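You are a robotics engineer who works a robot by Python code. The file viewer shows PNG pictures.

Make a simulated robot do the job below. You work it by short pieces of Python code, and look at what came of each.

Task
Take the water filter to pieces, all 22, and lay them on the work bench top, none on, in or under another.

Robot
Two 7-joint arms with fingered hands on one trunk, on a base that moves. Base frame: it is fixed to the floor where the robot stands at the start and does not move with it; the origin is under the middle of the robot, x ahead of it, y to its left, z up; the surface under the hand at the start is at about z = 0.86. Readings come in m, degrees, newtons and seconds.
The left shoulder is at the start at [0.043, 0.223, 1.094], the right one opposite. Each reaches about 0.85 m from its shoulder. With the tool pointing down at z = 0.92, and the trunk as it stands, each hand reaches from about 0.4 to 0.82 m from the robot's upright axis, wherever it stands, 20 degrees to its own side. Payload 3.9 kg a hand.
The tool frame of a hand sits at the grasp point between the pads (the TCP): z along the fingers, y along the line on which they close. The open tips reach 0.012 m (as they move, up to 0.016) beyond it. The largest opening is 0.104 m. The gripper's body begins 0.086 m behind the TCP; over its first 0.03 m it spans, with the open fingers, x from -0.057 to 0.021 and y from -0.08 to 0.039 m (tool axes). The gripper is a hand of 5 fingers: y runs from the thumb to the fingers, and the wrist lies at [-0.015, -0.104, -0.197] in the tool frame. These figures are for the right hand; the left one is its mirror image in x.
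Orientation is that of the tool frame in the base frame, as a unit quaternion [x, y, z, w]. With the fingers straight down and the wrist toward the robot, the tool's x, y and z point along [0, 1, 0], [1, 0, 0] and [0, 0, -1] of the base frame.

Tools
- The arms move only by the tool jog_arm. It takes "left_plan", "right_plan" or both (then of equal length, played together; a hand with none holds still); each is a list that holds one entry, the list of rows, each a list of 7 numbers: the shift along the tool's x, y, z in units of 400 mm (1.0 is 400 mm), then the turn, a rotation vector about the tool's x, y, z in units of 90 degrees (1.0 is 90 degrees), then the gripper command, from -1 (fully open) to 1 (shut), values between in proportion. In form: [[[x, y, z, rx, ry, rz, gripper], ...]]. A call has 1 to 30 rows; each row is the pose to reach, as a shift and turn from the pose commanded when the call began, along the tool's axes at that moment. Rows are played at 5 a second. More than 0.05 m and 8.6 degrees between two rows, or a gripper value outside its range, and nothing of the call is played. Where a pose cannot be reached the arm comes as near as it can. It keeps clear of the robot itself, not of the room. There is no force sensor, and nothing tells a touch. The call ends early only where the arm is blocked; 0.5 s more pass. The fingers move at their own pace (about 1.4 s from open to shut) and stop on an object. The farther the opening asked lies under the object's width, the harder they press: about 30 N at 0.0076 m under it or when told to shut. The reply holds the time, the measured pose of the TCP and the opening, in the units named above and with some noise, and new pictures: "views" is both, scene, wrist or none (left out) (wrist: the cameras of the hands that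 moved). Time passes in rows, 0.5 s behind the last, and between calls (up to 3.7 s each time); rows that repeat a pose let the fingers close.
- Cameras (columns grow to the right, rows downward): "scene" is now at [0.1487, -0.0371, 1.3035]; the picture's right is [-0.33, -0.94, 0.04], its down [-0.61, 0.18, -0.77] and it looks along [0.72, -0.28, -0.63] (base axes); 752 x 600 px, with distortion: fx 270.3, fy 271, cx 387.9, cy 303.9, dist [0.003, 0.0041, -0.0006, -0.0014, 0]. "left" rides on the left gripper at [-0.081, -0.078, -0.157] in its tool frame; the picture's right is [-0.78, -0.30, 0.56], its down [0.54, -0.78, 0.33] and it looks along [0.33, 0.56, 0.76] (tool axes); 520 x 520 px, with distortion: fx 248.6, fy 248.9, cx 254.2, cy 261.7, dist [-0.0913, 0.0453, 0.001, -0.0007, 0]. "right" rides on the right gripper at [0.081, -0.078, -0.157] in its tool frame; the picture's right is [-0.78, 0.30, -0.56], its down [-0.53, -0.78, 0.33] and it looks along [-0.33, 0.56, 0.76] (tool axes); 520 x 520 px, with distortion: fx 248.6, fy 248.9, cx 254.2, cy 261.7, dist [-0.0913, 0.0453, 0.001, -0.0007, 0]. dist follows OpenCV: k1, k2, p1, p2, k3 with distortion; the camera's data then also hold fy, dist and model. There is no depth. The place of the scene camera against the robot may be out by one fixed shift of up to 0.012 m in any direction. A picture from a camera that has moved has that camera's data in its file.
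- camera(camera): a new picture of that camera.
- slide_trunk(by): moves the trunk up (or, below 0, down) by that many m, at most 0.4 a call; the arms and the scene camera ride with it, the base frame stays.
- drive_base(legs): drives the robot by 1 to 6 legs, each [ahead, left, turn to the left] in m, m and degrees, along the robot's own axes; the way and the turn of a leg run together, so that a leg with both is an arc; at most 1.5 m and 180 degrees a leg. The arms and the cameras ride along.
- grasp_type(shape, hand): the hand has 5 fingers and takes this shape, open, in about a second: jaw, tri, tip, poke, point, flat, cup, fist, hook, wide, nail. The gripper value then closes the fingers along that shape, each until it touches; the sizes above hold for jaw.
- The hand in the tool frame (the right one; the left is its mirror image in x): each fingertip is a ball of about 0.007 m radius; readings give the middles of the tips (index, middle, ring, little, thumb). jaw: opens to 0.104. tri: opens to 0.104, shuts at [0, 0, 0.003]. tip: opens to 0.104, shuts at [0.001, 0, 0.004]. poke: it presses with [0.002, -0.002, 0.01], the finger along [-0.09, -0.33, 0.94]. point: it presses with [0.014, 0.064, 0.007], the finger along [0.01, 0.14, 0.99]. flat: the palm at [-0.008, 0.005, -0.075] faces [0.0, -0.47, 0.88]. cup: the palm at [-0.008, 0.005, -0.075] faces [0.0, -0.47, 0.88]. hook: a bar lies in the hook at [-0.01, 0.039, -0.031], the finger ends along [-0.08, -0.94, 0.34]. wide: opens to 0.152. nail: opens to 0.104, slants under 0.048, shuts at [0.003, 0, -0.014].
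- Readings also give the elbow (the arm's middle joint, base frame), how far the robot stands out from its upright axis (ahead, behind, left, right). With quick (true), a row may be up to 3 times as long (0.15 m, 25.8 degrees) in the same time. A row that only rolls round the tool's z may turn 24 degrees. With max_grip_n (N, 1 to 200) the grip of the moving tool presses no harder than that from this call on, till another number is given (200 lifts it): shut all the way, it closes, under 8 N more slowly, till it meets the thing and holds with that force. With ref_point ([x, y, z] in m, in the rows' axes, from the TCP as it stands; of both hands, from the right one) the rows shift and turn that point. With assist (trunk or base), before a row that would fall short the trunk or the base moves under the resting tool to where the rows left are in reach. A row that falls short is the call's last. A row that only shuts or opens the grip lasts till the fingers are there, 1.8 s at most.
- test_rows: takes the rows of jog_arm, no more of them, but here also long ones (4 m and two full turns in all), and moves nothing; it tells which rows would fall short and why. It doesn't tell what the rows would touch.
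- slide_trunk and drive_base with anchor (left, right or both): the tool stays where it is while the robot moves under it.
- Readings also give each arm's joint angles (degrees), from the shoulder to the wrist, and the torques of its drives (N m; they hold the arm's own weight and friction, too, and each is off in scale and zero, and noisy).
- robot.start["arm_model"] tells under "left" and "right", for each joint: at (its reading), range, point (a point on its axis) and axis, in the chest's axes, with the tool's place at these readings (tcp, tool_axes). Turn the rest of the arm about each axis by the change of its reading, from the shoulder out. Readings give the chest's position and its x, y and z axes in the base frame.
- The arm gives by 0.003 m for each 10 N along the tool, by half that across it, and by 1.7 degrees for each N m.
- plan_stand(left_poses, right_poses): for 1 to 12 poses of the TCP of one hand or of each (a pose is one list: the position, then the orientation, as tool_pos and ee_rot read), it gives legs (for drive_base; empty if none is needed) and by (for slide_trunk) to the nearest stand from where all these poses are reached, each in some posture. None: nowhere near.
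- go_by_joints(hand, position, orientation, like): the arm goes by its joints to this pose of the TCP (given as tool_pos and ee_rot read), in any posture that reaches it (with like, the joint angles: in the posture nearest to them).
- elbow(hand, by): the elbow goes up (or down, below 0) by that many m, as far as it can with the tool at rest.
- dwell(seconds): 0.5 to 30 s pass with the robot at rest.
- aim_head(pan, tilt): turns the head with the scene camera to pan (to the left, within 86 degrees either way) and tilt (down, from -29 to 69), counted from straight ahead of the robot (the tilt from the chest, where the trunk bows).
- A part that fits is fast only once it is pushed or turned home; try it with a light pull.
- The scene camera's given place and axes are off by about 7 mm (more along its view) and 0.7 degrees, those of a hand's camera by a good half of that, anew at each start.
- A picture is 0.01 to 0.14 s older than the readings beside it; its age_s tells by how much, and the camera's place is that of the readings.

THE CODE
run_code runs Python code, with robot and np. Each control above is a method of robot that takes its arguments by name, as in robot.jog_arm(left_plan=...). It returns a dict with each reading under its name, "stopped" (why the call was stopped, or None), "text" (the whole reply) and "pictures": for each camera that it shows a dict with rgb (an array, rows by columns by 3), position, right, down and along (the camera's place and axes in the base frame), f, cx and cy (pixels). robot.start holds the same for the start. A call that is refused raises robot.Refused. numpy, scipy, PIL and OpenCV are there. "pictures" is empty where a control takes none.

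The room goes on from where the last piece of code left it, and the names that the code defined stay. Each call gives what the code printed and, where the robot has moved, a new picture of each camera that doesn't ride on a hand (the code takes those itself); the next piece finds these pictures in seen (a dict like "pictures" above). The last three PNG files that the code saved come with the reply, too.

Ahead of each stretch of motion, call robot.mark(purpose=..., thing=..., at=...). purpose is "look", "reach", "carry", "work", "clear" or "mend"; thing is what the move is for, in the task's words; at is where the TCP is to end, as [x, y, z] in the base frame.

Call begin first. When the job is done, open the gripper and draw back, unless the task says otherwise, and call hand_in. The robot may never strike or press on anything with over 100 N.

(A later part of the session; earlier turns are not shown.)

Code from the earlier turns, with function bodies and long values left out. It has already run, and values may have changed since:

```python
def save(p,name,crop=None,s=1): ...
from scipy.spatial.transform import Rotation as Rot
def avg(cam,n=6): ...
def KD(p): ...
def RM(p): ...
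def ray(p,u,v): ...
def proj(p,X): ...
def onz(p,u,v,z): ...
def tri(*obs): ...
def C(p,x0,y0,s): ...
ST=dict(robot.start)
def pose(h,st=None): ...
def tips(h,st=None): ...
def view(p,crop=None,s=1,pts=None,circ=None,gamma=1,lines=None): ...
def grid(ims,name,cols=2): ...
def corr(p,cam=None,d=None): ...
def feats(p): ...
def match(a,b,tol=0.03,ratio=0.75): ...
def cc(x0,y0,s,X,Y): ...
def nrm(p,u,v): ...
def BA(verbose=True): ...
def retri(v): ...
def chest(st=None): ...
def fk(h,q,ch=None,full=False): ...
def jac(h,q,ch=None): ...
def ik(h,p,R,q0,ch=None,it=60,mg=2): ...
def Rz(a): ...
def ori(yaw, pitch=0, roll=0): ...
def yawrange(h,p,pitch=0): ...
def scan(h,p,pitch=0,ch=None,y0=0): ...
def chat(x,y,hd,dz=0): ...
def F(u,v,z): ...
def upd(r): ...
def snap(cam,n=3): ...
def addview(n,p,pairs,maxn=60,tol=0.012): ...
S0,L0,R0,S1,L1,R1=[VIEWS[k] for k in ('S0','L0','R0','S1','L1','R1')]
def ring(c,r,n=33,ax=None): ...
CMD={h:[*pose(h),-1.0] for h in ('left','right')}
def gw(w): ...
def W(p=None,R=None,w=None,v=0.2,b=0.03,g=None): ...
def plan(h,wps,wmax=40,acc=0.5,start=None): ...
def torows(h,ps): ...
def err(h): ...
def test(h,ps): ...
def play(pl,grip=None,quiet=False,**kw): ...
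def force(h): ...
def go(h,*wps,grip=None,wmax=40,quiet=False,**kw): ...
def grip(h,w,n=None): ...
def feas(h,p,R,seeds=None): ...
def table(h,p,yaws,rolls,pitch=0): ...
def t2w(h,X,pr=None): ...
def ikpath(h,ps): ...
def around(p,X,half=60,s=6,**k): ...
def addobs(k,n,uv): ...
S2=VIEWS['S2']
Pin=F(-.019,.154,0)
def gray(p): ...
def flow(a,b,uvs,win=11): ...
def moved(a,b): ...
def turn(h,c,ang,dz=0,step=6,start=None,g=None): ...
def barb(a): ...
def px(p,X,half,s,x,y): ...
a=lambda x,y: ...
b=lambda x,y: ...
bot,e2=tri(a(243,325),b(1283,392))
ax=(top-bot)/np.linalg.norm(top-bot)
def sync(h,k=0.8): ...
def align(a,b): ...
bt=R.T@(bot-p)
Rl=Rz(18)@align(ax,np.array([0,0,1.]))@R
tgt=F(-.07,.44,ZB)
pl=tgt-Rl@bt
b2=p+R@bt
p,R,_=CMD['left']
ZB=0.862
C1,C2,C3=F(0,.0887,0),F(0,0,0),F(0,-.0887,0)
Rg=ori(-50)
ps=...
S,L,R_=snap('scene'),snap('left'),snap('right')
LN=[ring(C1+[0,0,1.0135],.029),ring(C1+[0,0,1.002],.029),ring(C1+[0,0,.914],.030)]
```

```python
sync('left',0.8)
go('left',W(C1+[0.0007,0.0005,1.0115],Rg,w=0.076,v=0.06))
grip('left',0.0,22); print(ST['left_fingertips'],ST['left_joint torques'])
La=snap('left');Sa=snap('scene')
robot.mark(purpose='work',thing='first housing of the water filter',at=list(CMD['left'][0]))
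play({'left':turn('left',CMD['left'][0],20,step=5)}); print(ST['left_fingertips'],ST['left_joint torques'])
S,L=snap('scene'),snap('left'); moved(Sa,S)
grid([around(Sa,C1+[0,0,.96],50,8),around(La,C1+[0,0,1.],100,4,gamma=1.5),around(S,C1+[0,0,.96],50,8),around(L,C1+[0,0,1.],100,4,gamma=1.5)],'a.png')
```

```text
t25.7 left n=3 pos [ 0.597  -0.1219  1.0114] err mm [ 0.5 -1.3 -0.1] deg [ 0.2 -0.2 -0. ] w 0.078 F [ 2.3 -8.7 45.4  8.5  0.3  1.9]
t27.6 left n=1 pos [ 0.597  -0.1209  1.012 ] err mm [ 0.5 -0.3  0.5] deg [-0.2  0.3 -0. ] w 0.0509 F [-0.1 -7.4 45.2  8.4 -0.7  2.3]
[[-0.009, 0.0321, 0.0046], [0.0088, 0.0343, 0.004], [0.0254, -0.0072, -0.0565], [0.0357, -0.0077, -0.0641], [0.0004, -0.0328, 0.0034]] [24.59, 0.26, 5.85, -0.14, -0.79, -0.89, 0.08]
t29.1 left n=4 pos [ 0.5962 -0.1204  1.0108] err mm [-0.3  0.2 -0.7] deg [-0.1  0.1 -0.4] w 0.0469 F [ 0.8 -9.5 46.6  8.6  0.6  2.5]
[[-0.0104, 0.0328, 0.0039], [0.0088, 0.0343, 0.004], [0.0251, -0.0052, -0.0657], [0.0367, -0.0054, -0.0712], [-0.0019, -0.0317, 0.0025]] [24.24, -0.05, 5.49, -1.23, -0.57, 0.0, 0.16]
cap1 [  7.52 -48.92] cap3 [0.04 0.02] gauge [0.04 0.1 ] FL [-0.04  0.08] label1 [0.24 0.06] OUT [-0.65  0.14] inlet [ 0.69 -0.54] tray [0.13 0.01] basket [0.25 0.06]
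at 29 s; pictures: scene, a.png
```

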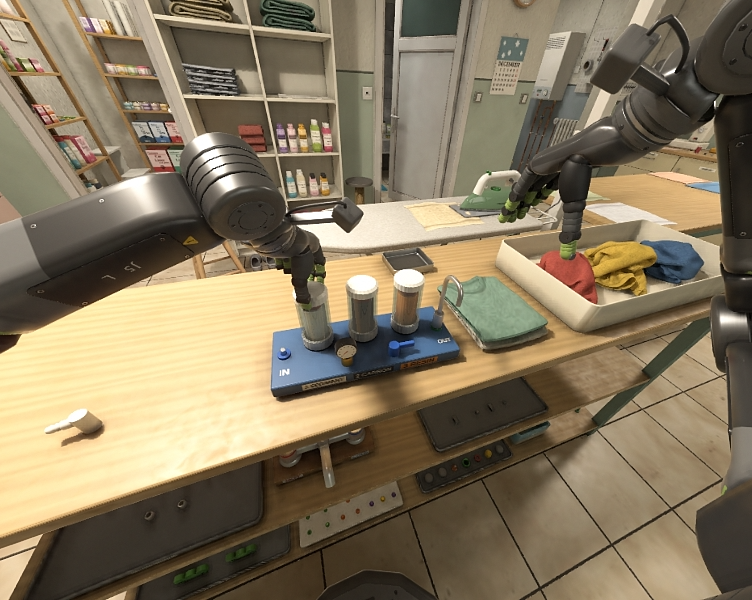

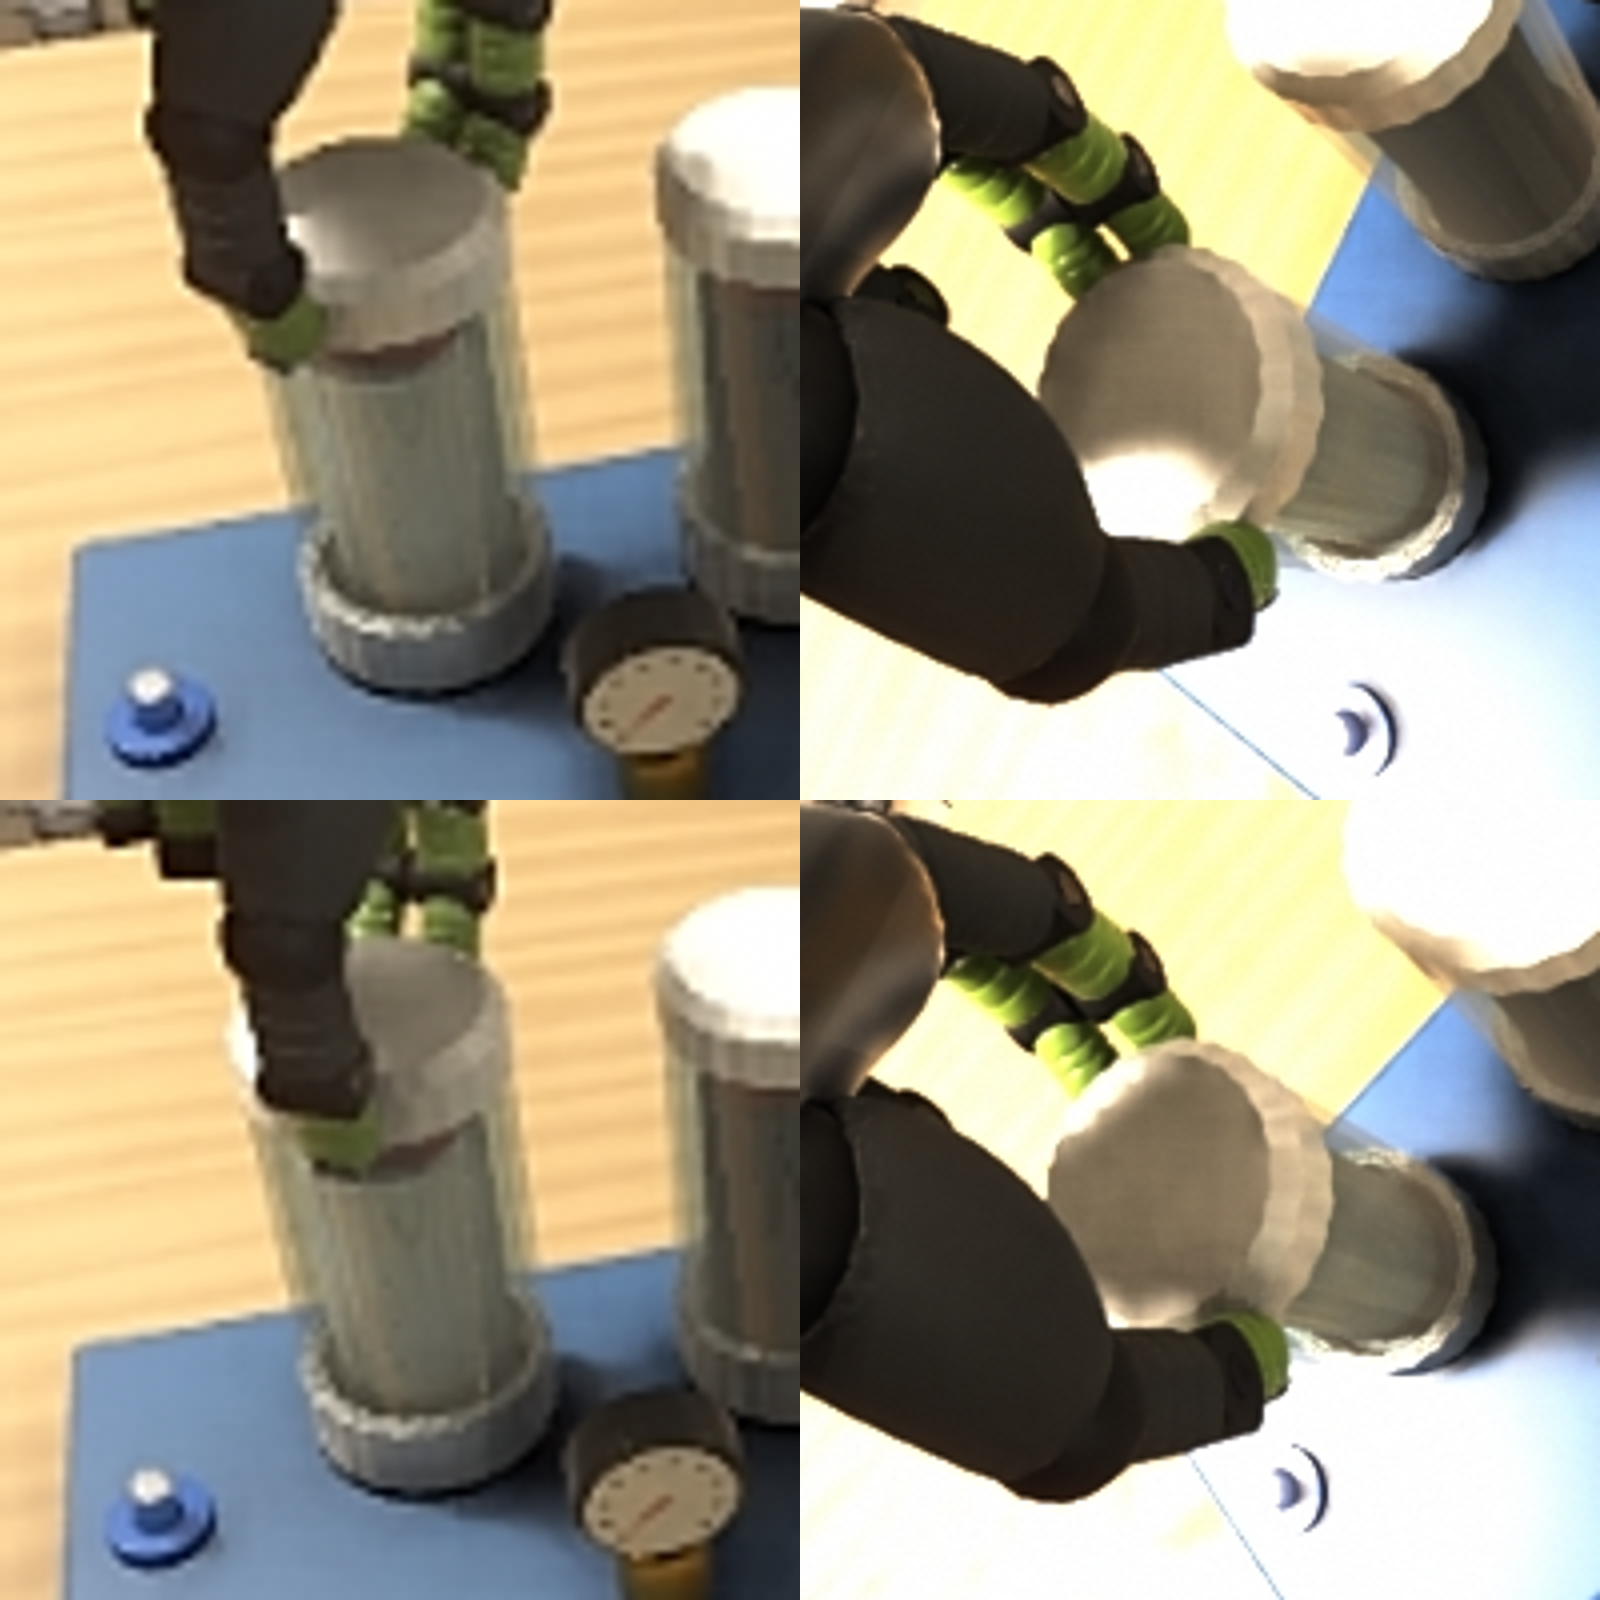

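```python
Sa=S
ps=turn('left',CMD['left'][0],50,dz=0.003,step=8); print(ikpath('left',ps))
play({'left':ps}); print(ST['left_fingertips'],ST['left_joint torques'])
S,L=snap('scene'),snap('left'); moved(Sa,S)
grid([around(Sa,C1+[0,0,.92],25,16),around(S,C1+[0,0,.92],25,16),around(S,C1+[0,0,.96],50,8),around(L,C1+[0,0,1.],100,4,gamma=1.5)],'a.png')
```

```text
(np.float64(0.0), array([ 105.,    1.,  -78.,   81., -121.,  113.,  -80.]))
t31.0 left n=7 pos [ 0.5977 -0.1211  1.0115] err mm [ 1.2 -0.5 -3. ] deg [-0.2  0.1 -0. ] w 0.0465 F [-7.2  3.5 51.7  3.9 -1.   0.6]
[[-0.0089, 0.0321, 0.0039], [0.0088, 0.0343, 0.004], [0.0252, -0.0032, -0.0651], [0.0367, -0.0054, -0.0712], [-0.0011, -0.0319, 0.0033]] [28.13, 2.4, 5.76, -1.71, -0.79, 1.66, -0.06]
cap1 [-156.51   99.66] cap3 [-1.2   2.53] gauge [-0.47  2.24] FL [0.08 2.44] label1 [-0.78  2.27] OUT [-1.11  2.08] inlet [1.56 1.59] tray [-0.66  2.42] basket [-1.71  1.93]
at 31 s; pictures: scene, a.png
```

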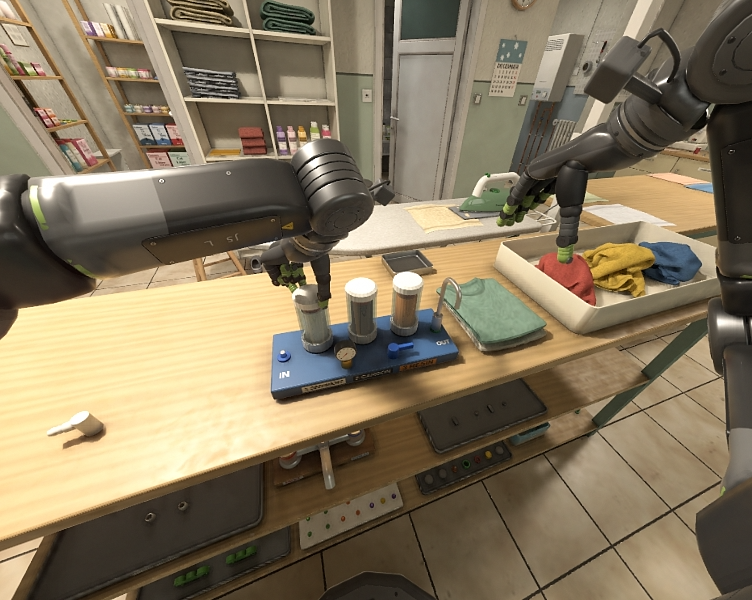

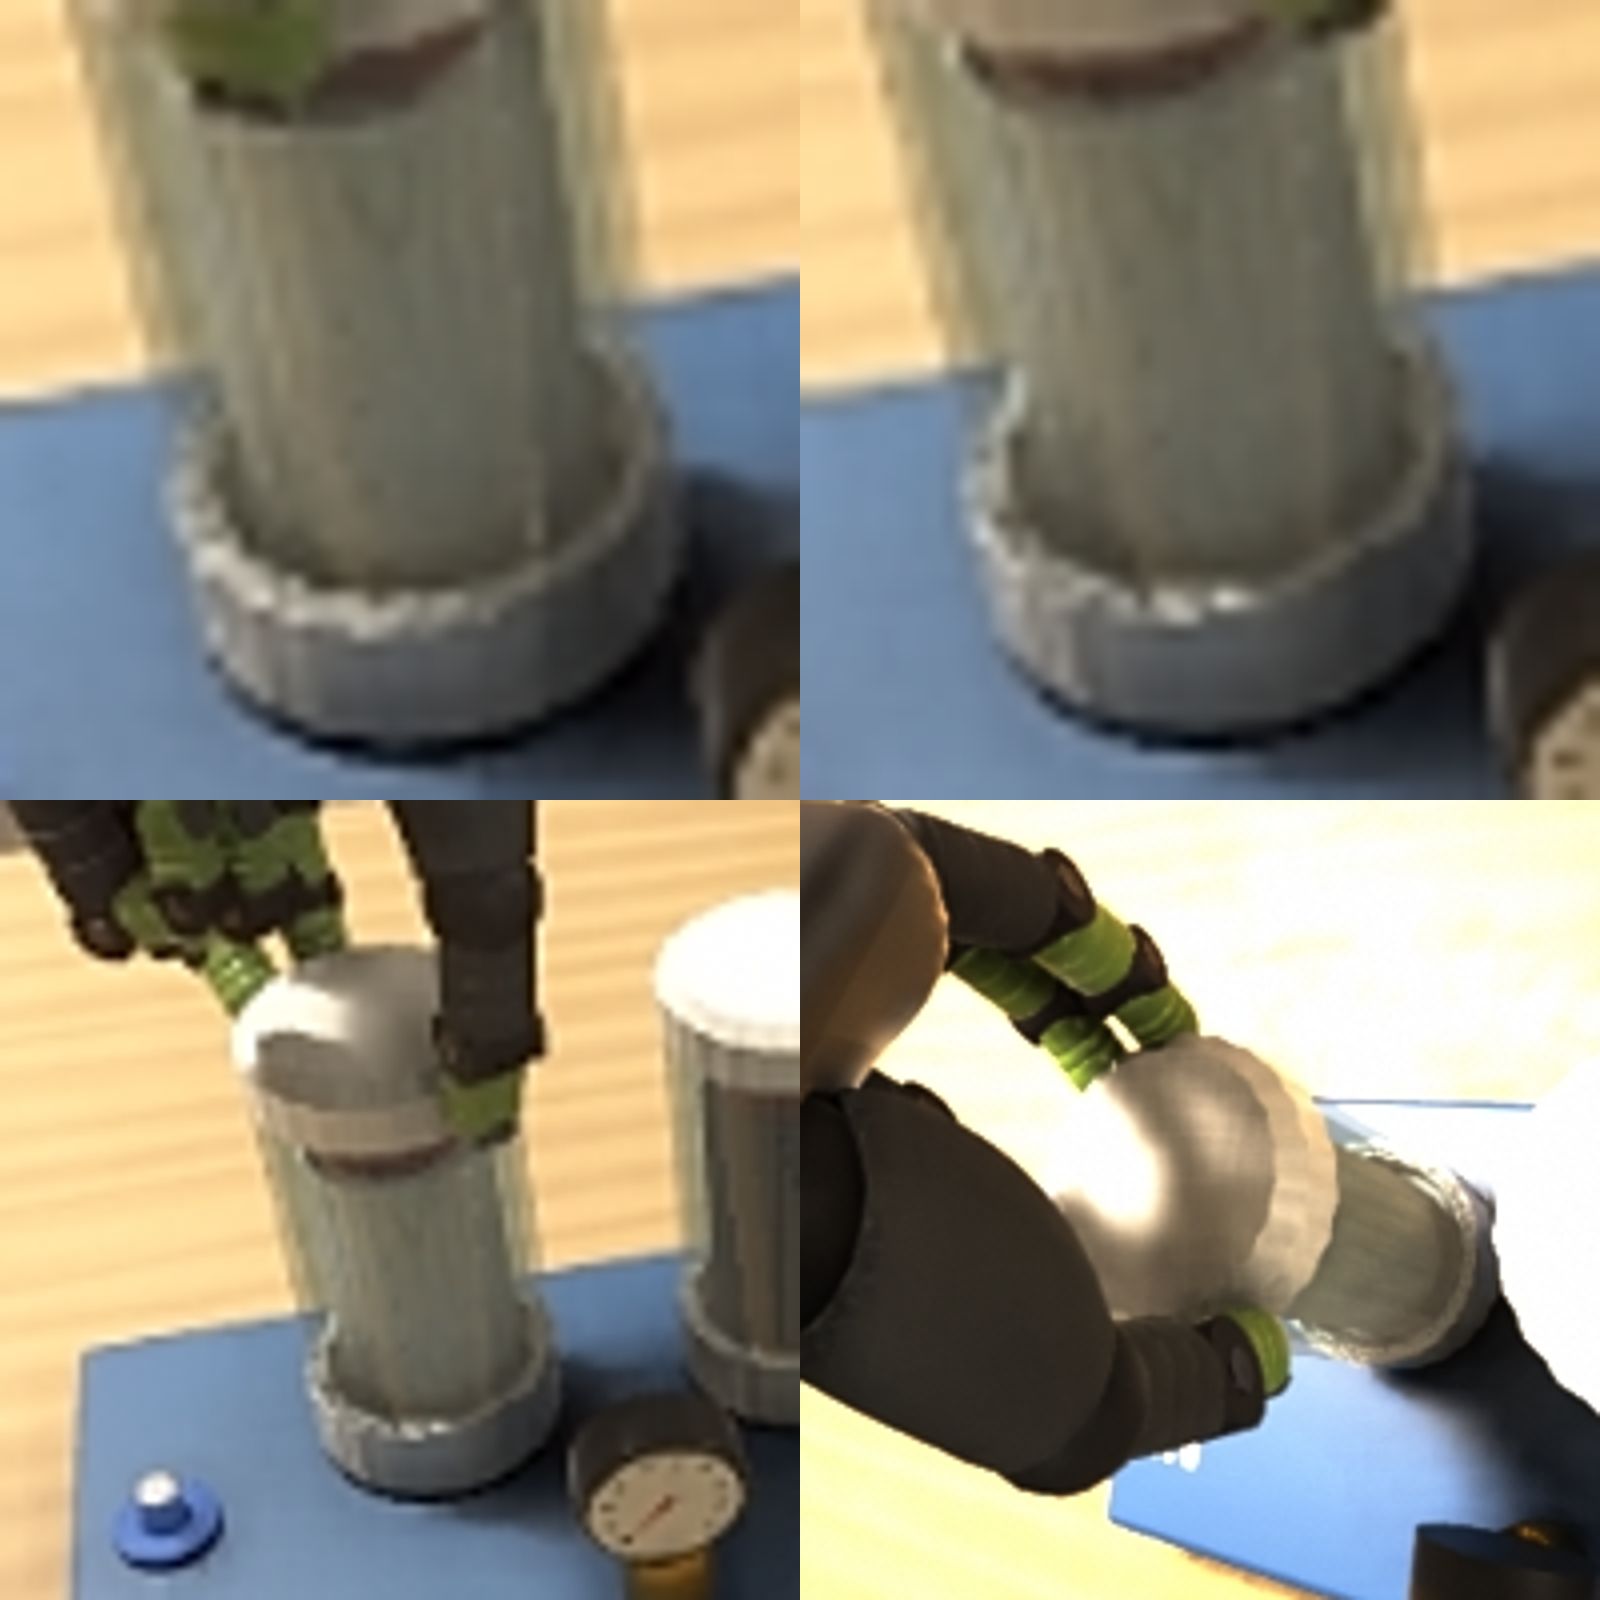

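```python
Sa=S
ps=turn('left',CMD['left'][0],48,dz=0.001,step=8); print(ikpath('left',ps),test('left',ps))
play({'left':ps}); print(ST['left_fingertips'],ST['left_joint torques'],ST['left_joint angles'],ST['chest position'])
S,L=snap('scene'),snap('left')
LN=[ring(C1+[0,0,1.0135],.029),ring(C1+[0,0,1.002],.029),ring(C1+[0,0,.914],.030),ring(C2+[0,0,1.002],.029),ring(C2+[0,0,.914],.030)]
grid([around(Sa,C1+[0,0,.96],50,8,lines=LN),around(S,C1+[0,0,.96],50,8,lines=LN),around(S,C1+[0,0,.92],25,16),around(L,C1+[0,0,1.],100,4,gamma=1.5)],'a.png')
```

```text
(np.float64(0.0001), array([ 121.,  -16., -111.,   49.,  -80.,  113.,  -47.])) every row is in reach
left fingertips at the last pose, as now bent (base frame): [[0.617, -0.093, 1.011], [0.601, -0.084, 1.011], [0.572, -0.113, 1.08], [0.56, -0.111, 1.086], [0.585, -0.149, 1.012]]
t32.7 left n=6 pos [ 0.5984 -0.1206  1.0125] err mm [ 1.9  0.  -3. ] deg [-0.1  0.2  0.2] w 0.0459 F [-17.3  13.1  52.1  -2.2  -3.1  -2.3]
[[-0.0089, 0.0321, 0.0039], [0.0085, 0.0327, 0.0036], [0.0252, -0.0032, -0.0651], [0.0367, -0.0054, -0.0712], [0.0013, -0.0327, 0.0031]] [28.62, 3.04, 3.62, -3.65, -0.63, 2.07, -0.05] [120.2, -15.2, -107.7, 50.0, -82.9, 114.8, -46.2] [0.088, 0.0081, 1.0981]
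at 33 s; pictures: scene, a.png
```

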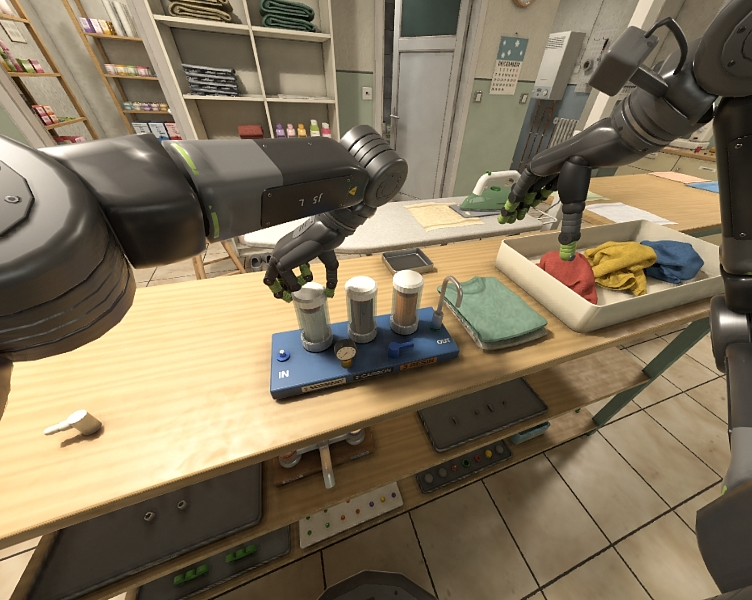

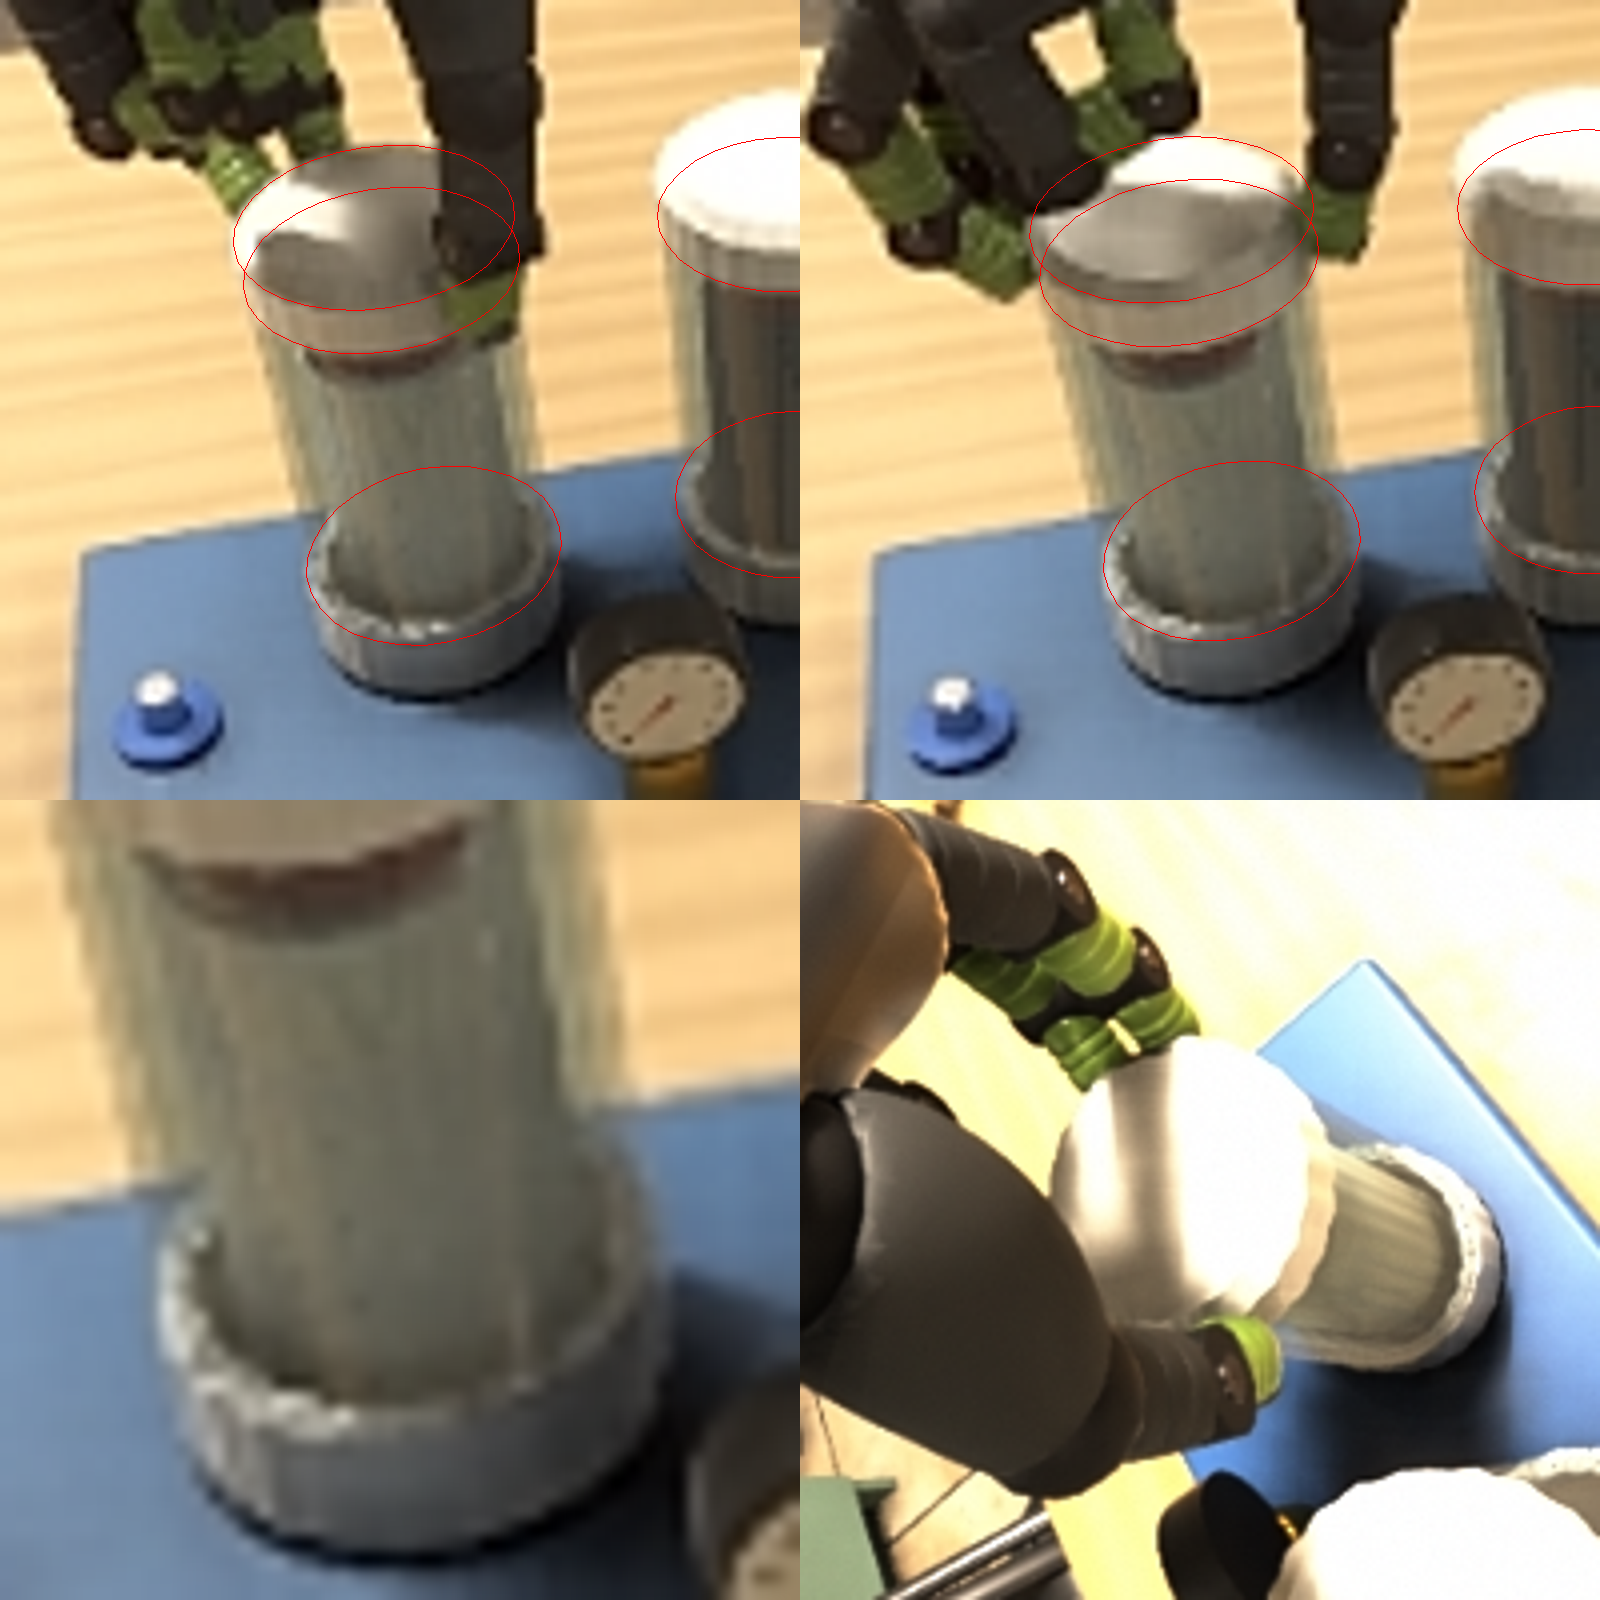

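```python
from scipy.ndimage import map_coordinates
def prof(p,c,r,zs,angs=np.radians(np.arange(150,181,3))):
    out=[]
    for a in angs:
        X=c+r*np.array([np.cos(a),np.sin(a),0])+np.outer(zs,[0,0,1]); uv=proj(p,X)
        out.append([map_coordinates(p['rgb'][:,:,k],[uv[:,1],uv[:,0]],order=3) for k in range(3)])
    return np.mean(out,0).T
def edge(p,c,r,z0,z1,sg=1):
    zs=np.arange(z0,z1,0.0001); g=prof(p,c,r,zs).mean(1); d=sg*np.gradient(g); d=np.clip(d-0.4*d.max(),0,None); return round(float((zs*d).sum()/d.sum()),5)
for n,p in (('S1',S1),('S2',S2),('Sa',Sa),('S',S)):
    print(n,[edge(p,c,.029,.996,1.007) for c in (C1,C2,C3)],[edge(p,c,.030,.891,.903) for c in (C1,C2,C3)],[edge(p,c,.030,.883,.894,-1) for c in (C1,C2,C3)])
```

```text
S1 [1.00082, 1.0013, 1.00237] [0.89721, 0.89814, 0.89911] [0.89291, 0.89315, 0.89347]
S2 [1.00144, 1.00161, 1.00215] [0.8973, 0.89773, 0.89816] [0.89282, 0.8931, 0.8934]
Sa [1.00147, 1.00175, 1.00259] [0.89719, 0.89749, 0.89833] [0.89295, 0.89276, 0.8933]
S [1.00033, 1.00057, 1.00167] [0.89545, 0.89627, 0.89748] [0.89125, 0.89191, 0.89301]
at 33 s; pictures: none, as the robot has not moved
```

```python
Sa=S
p=CMD['left'][0]
ps=plan('left',[W(p+[0,0,0.005],v=0.008)]); print(test('left',ps))
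play({'left':ps},grip=28); print(ST['left_fingertips'],ST['left_joint torques'],ST['left_joint angles'],ST['chest position'])
S,L=snap('scene'),snap('left'); moved(Sa,S)
grid([around(Sa,C1+[0,0,.96],50,8,lines=LN),around(S,C1+[0,0,.96],50,8,lines=LN)],'a.png')
```

```text
every row is in reach
left fingertips at the last pose, as now bent (base frame): [[0.617, -0.093, 1.016], [0.601, -0.085, 1.016], [0.572, -0.113, 1.085], [0.56, -0.111, 1.091], [0.583, -0.149, 1.017]]
t33.8 left n=4 pos [ 0.5971 -0.121   1.0134] err mm [ 0.6 -0.4 -7.1] deg [ 0.1  0.6 -0. ] w 0.0436 F [-14.5  11.4  62.1  -1.9  -3.9  -2.7]
[[-0.0089, 0.0321, 0.0039], [0.0093, 0.0329, 0.0039], [0.0252, -0.0032, -0.0651], [0.0367, -0.0054, -0.0712], [0.0001, -0.0317, 0.0025]] [34.57, 3.72, 3.81, -5.06, -2.45, 1.9, 0.14] [120.3, -15.3, -107.7, 49.8, -82.7, 115.0, -46.5] [0.0881, 0.0086, 1.0985]
cap1 [ 0.15 -0.27] cap3 [ 0.45 -0.15] gauge [-0.19  0.39] FL [0.06 0.15] label1 [0.5  0.07] OUT [ 0.28 -0.04] inlet [-0.07  0.11] tray [ 0.35 -0.12] basket [ 0.19 -0.17]
at 34 s; pictures: scene, a.png
```

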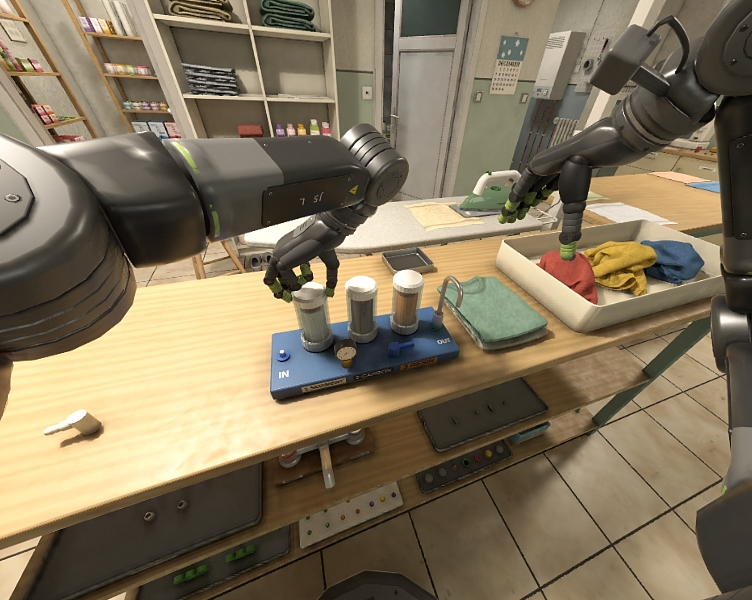

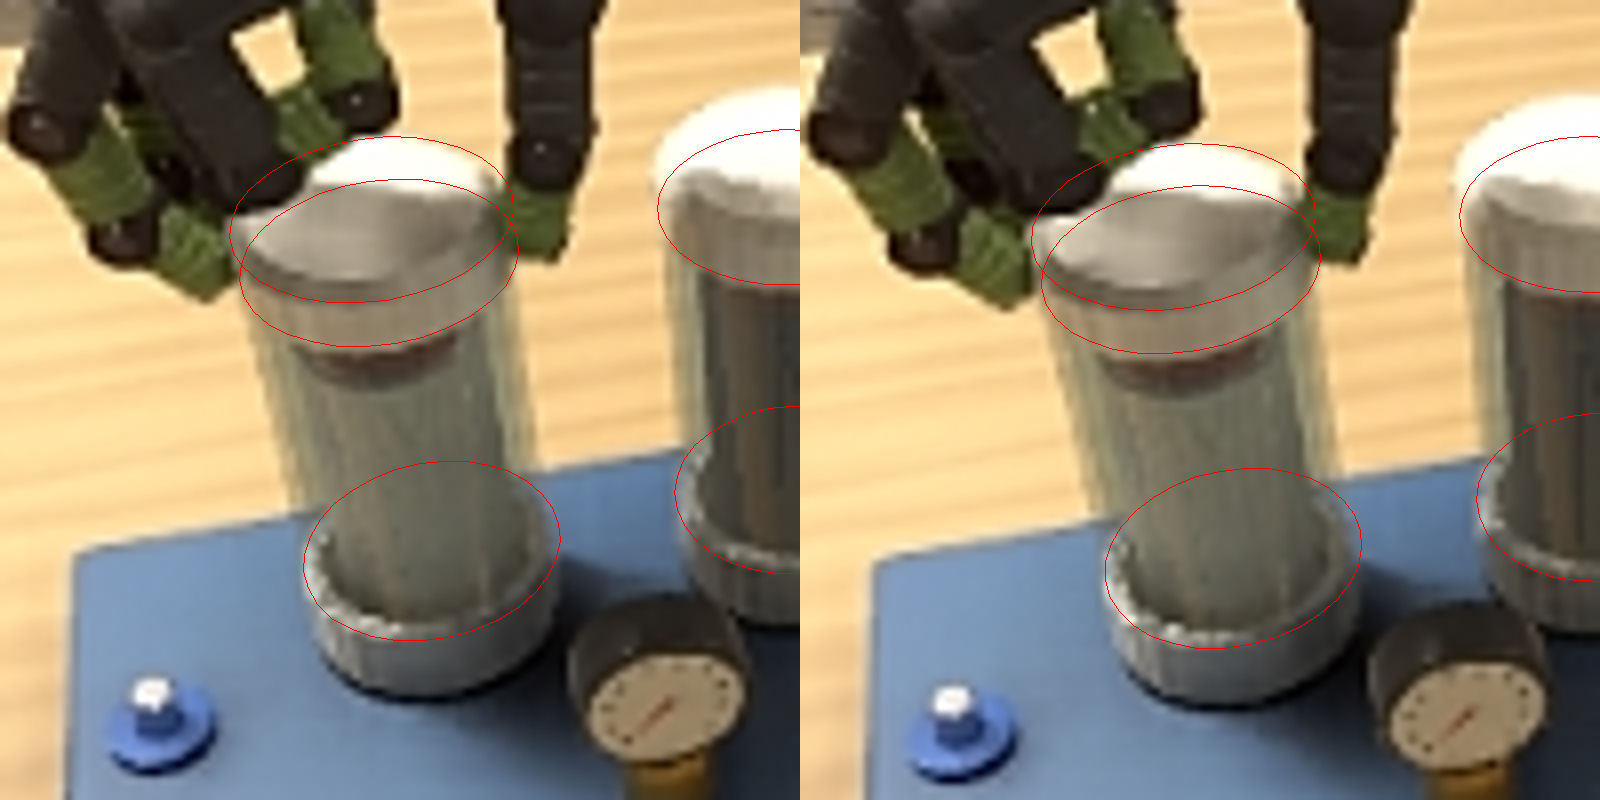

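```python
p,R,_=CMD['left']; pc=C1+[0.0007,0.0005,1.0115]
ps=[(p+(pc-p)*t,R,1.0) for t in (0.5,1)]+[(pc,R,gw(0.072))]*2
ps+=turn('left',pc,-123,step=15,start=(pc,R,gw(0.072)))
print(ikpath('left',ps))
play({'left':ps[:4]},grip=22); play({'left':ps[4:]})
S=snap('scene'); print([edge(S,c,.029,.996,1.007) for c in (C1,C2,C3)],[edge(S,c,.030,.891,.903) for c in (C1,C2,C3)])
grip('left',0.0,22); La=snap('left')
ps=turn('left',pc,60,dz=0.002,step=12); play({'left':ps}); print(ST['left_fingertips'],ST['left_joint torques'])
S,L=snap('scene'),snap('left'); print([edge(S,c,.029,.996,1.007) for c in (C1,C2,C3)],[edge(S,c,.030,.891,.903) for c in (C1,C2,C3)])
grid([view(La,(230,240,370,380),6,gamma=1.5),view(L,(230,240,370,380),6,gamma=1.5),around(S,C1+[0,0,.96],50,8,lines=LN)],'a.png')
```

```text
(np.float64(0.0002), array([ 117.,   21.,  -98.,   91.,  -88.,   56., -151.]))
t36.5 left n=4 pos [ 0.5955 -0.1207  1.011 ] err mm [-1.  -0.1 -0.5] deg [0.1 0.3 0.1] w 0.0734 F [-14.1  11.9  42.9  -2.6  -3.3  -2.4]
t38.8 left n=9 pos [ 0.5963 -0.118   1.012 ] err mm [-0.2  2.6  0.5] deg [-0.1  0.2 -0.1] w 0.0734 F [-7.2 -7.  41.5  8.1 -2.2  3.7]
[1.00035, 1.00055, 1.00193] [0.89544, 0.8961, 0.89776]
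t40.6 left n=1 pos [ 0.5966 -0.1179  1.012 ] err mm [0.1 2.7 0.5] deg [-0.   0.5  0.2] w 0.0481 F [-7.3 -5.9 42.7  8.2 -2.3  3.7]
t42.0 left n=5 pos [ 0.5966 -0.1197  1.0115] err mm [ 0.1  0.9 -2. ] deg [0.2 0.3 0.1] w 0.0467 F [-6.3 -0.4 47.4  4.3 -2.2  1.6]
[[-0.0084, 0.0328, 0.0039], [0.0085, 0.0314, 0.0043], [0.025, -0.0038, -0.0656], [0.0369, -0.0056, -0.0703], [0.0002, -0.0324, 0.0025]] [27.42, 1.94, 5.95, -3.92, -2.13, 0.43, 0.16]
[1.00038, 1.00045, 1.00187] [0.89562, 0.89602, 0.89767]
at 42 s; pictures: scene, a.png
```

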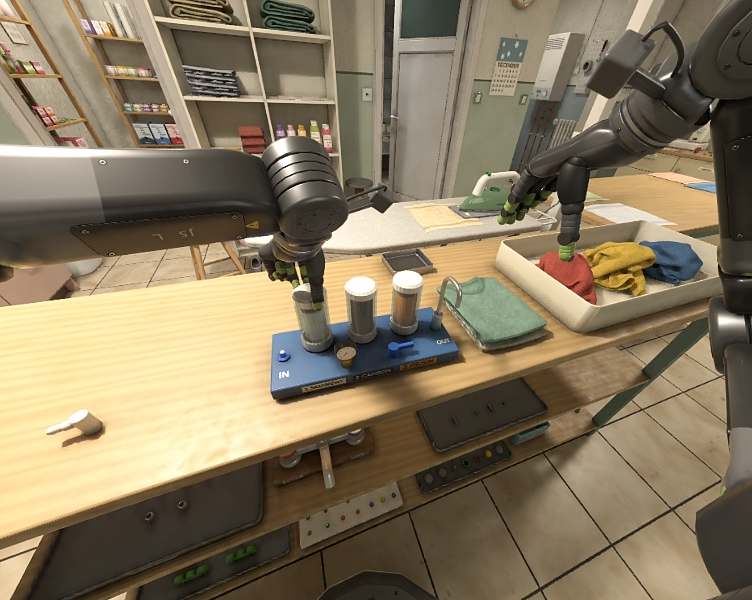

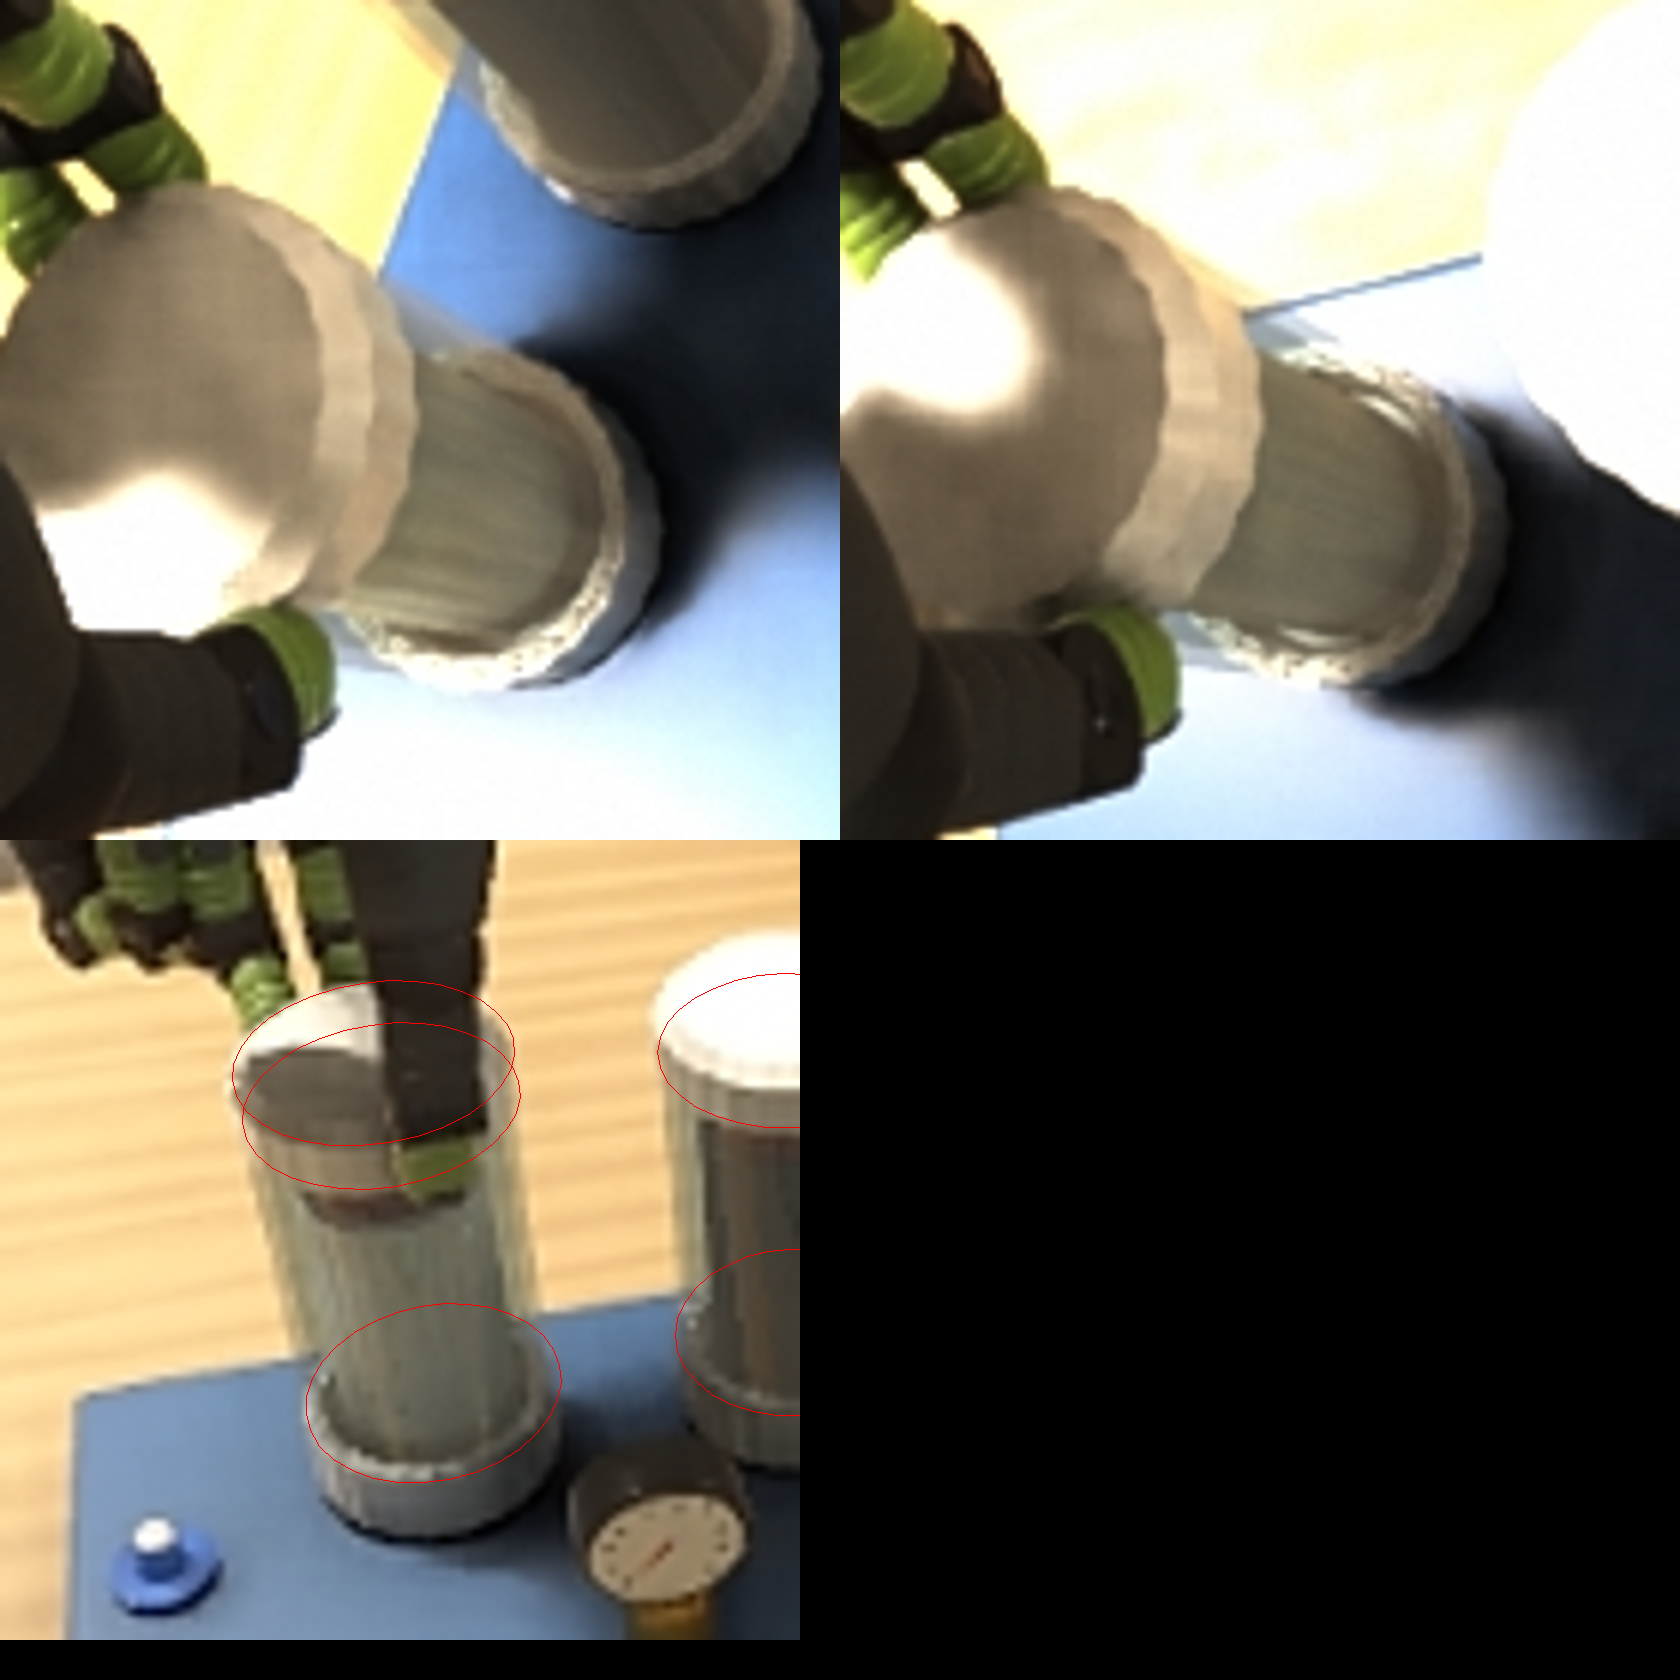

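```python
Sa=S
for dz in (0.007,0.004):
    p=CMD['left'][0]
    go('left',W(p+[0,0,dz],v=0.012),grip=35); print(ST['left_fingertips'],ST['left_joint torques'])
    if err('left')[0][2]>-3: break
S,L=snap('scene'),snap('left'); moved(Sa,S)
grid([around(S,C1+[0,0,.96],50,8,lines=LN),around(L,C1+[0,0,1.],100,4,gamma=1.5)],'a.png')
```

```text
t42.8 left n=3 pos [ 0.5953 -0.1183  1.0127] err mm [-1.2  2.3 -7.8] deg [0.5 0.5 0.1] w 0.0441 F [-8.9  2.3 62.2  4.9 -2.9  1.7]
[[-0.0084, 0.0328, 0.0039], [0.0085, 0.0314, 0.0043], [0.025, -0.0038, -0.0656], [0.0369, -0.0056, -0.0703], [0.0002, -0.0324, 0.0025]] [35.48, 3.4, 8.59, -5.01, -3.16, 0.87, 0.1]
t43.6 left n=2 pos [ 0.5965 -0.1186  1.0141] err mm [  0.    2.  -10.4] deg [0.5 0.7 0.1] w 0.0433 F [-8.9  3.1 65.7  4.9 -4.   1.7]
[[-0.0089, 0.0317, 0.004], [0.0085, 0.0314, 0.0043], [0.025, -0.0038, -0.0656], [0.0369, -0.0056, -0.0703], [-0.0014, -0.032, 0.0033]] [38.47, 3.94, 8.96, -5.49, -4.32, 0.83, 0.14]
cap1 [ 0.27 -0.85] cap3 [ 0.74 -0.23] gauge [ 0.47 -0.16] FL [-0.43  0.01] label1 [-3.28  0.79] OUT [0.28 0.29] inlet [-0.12 -0.25] tray [ 1.25 -0.44] basket [ 0.71 -0.03]
at 44 s; pictures: scene, a.png
```

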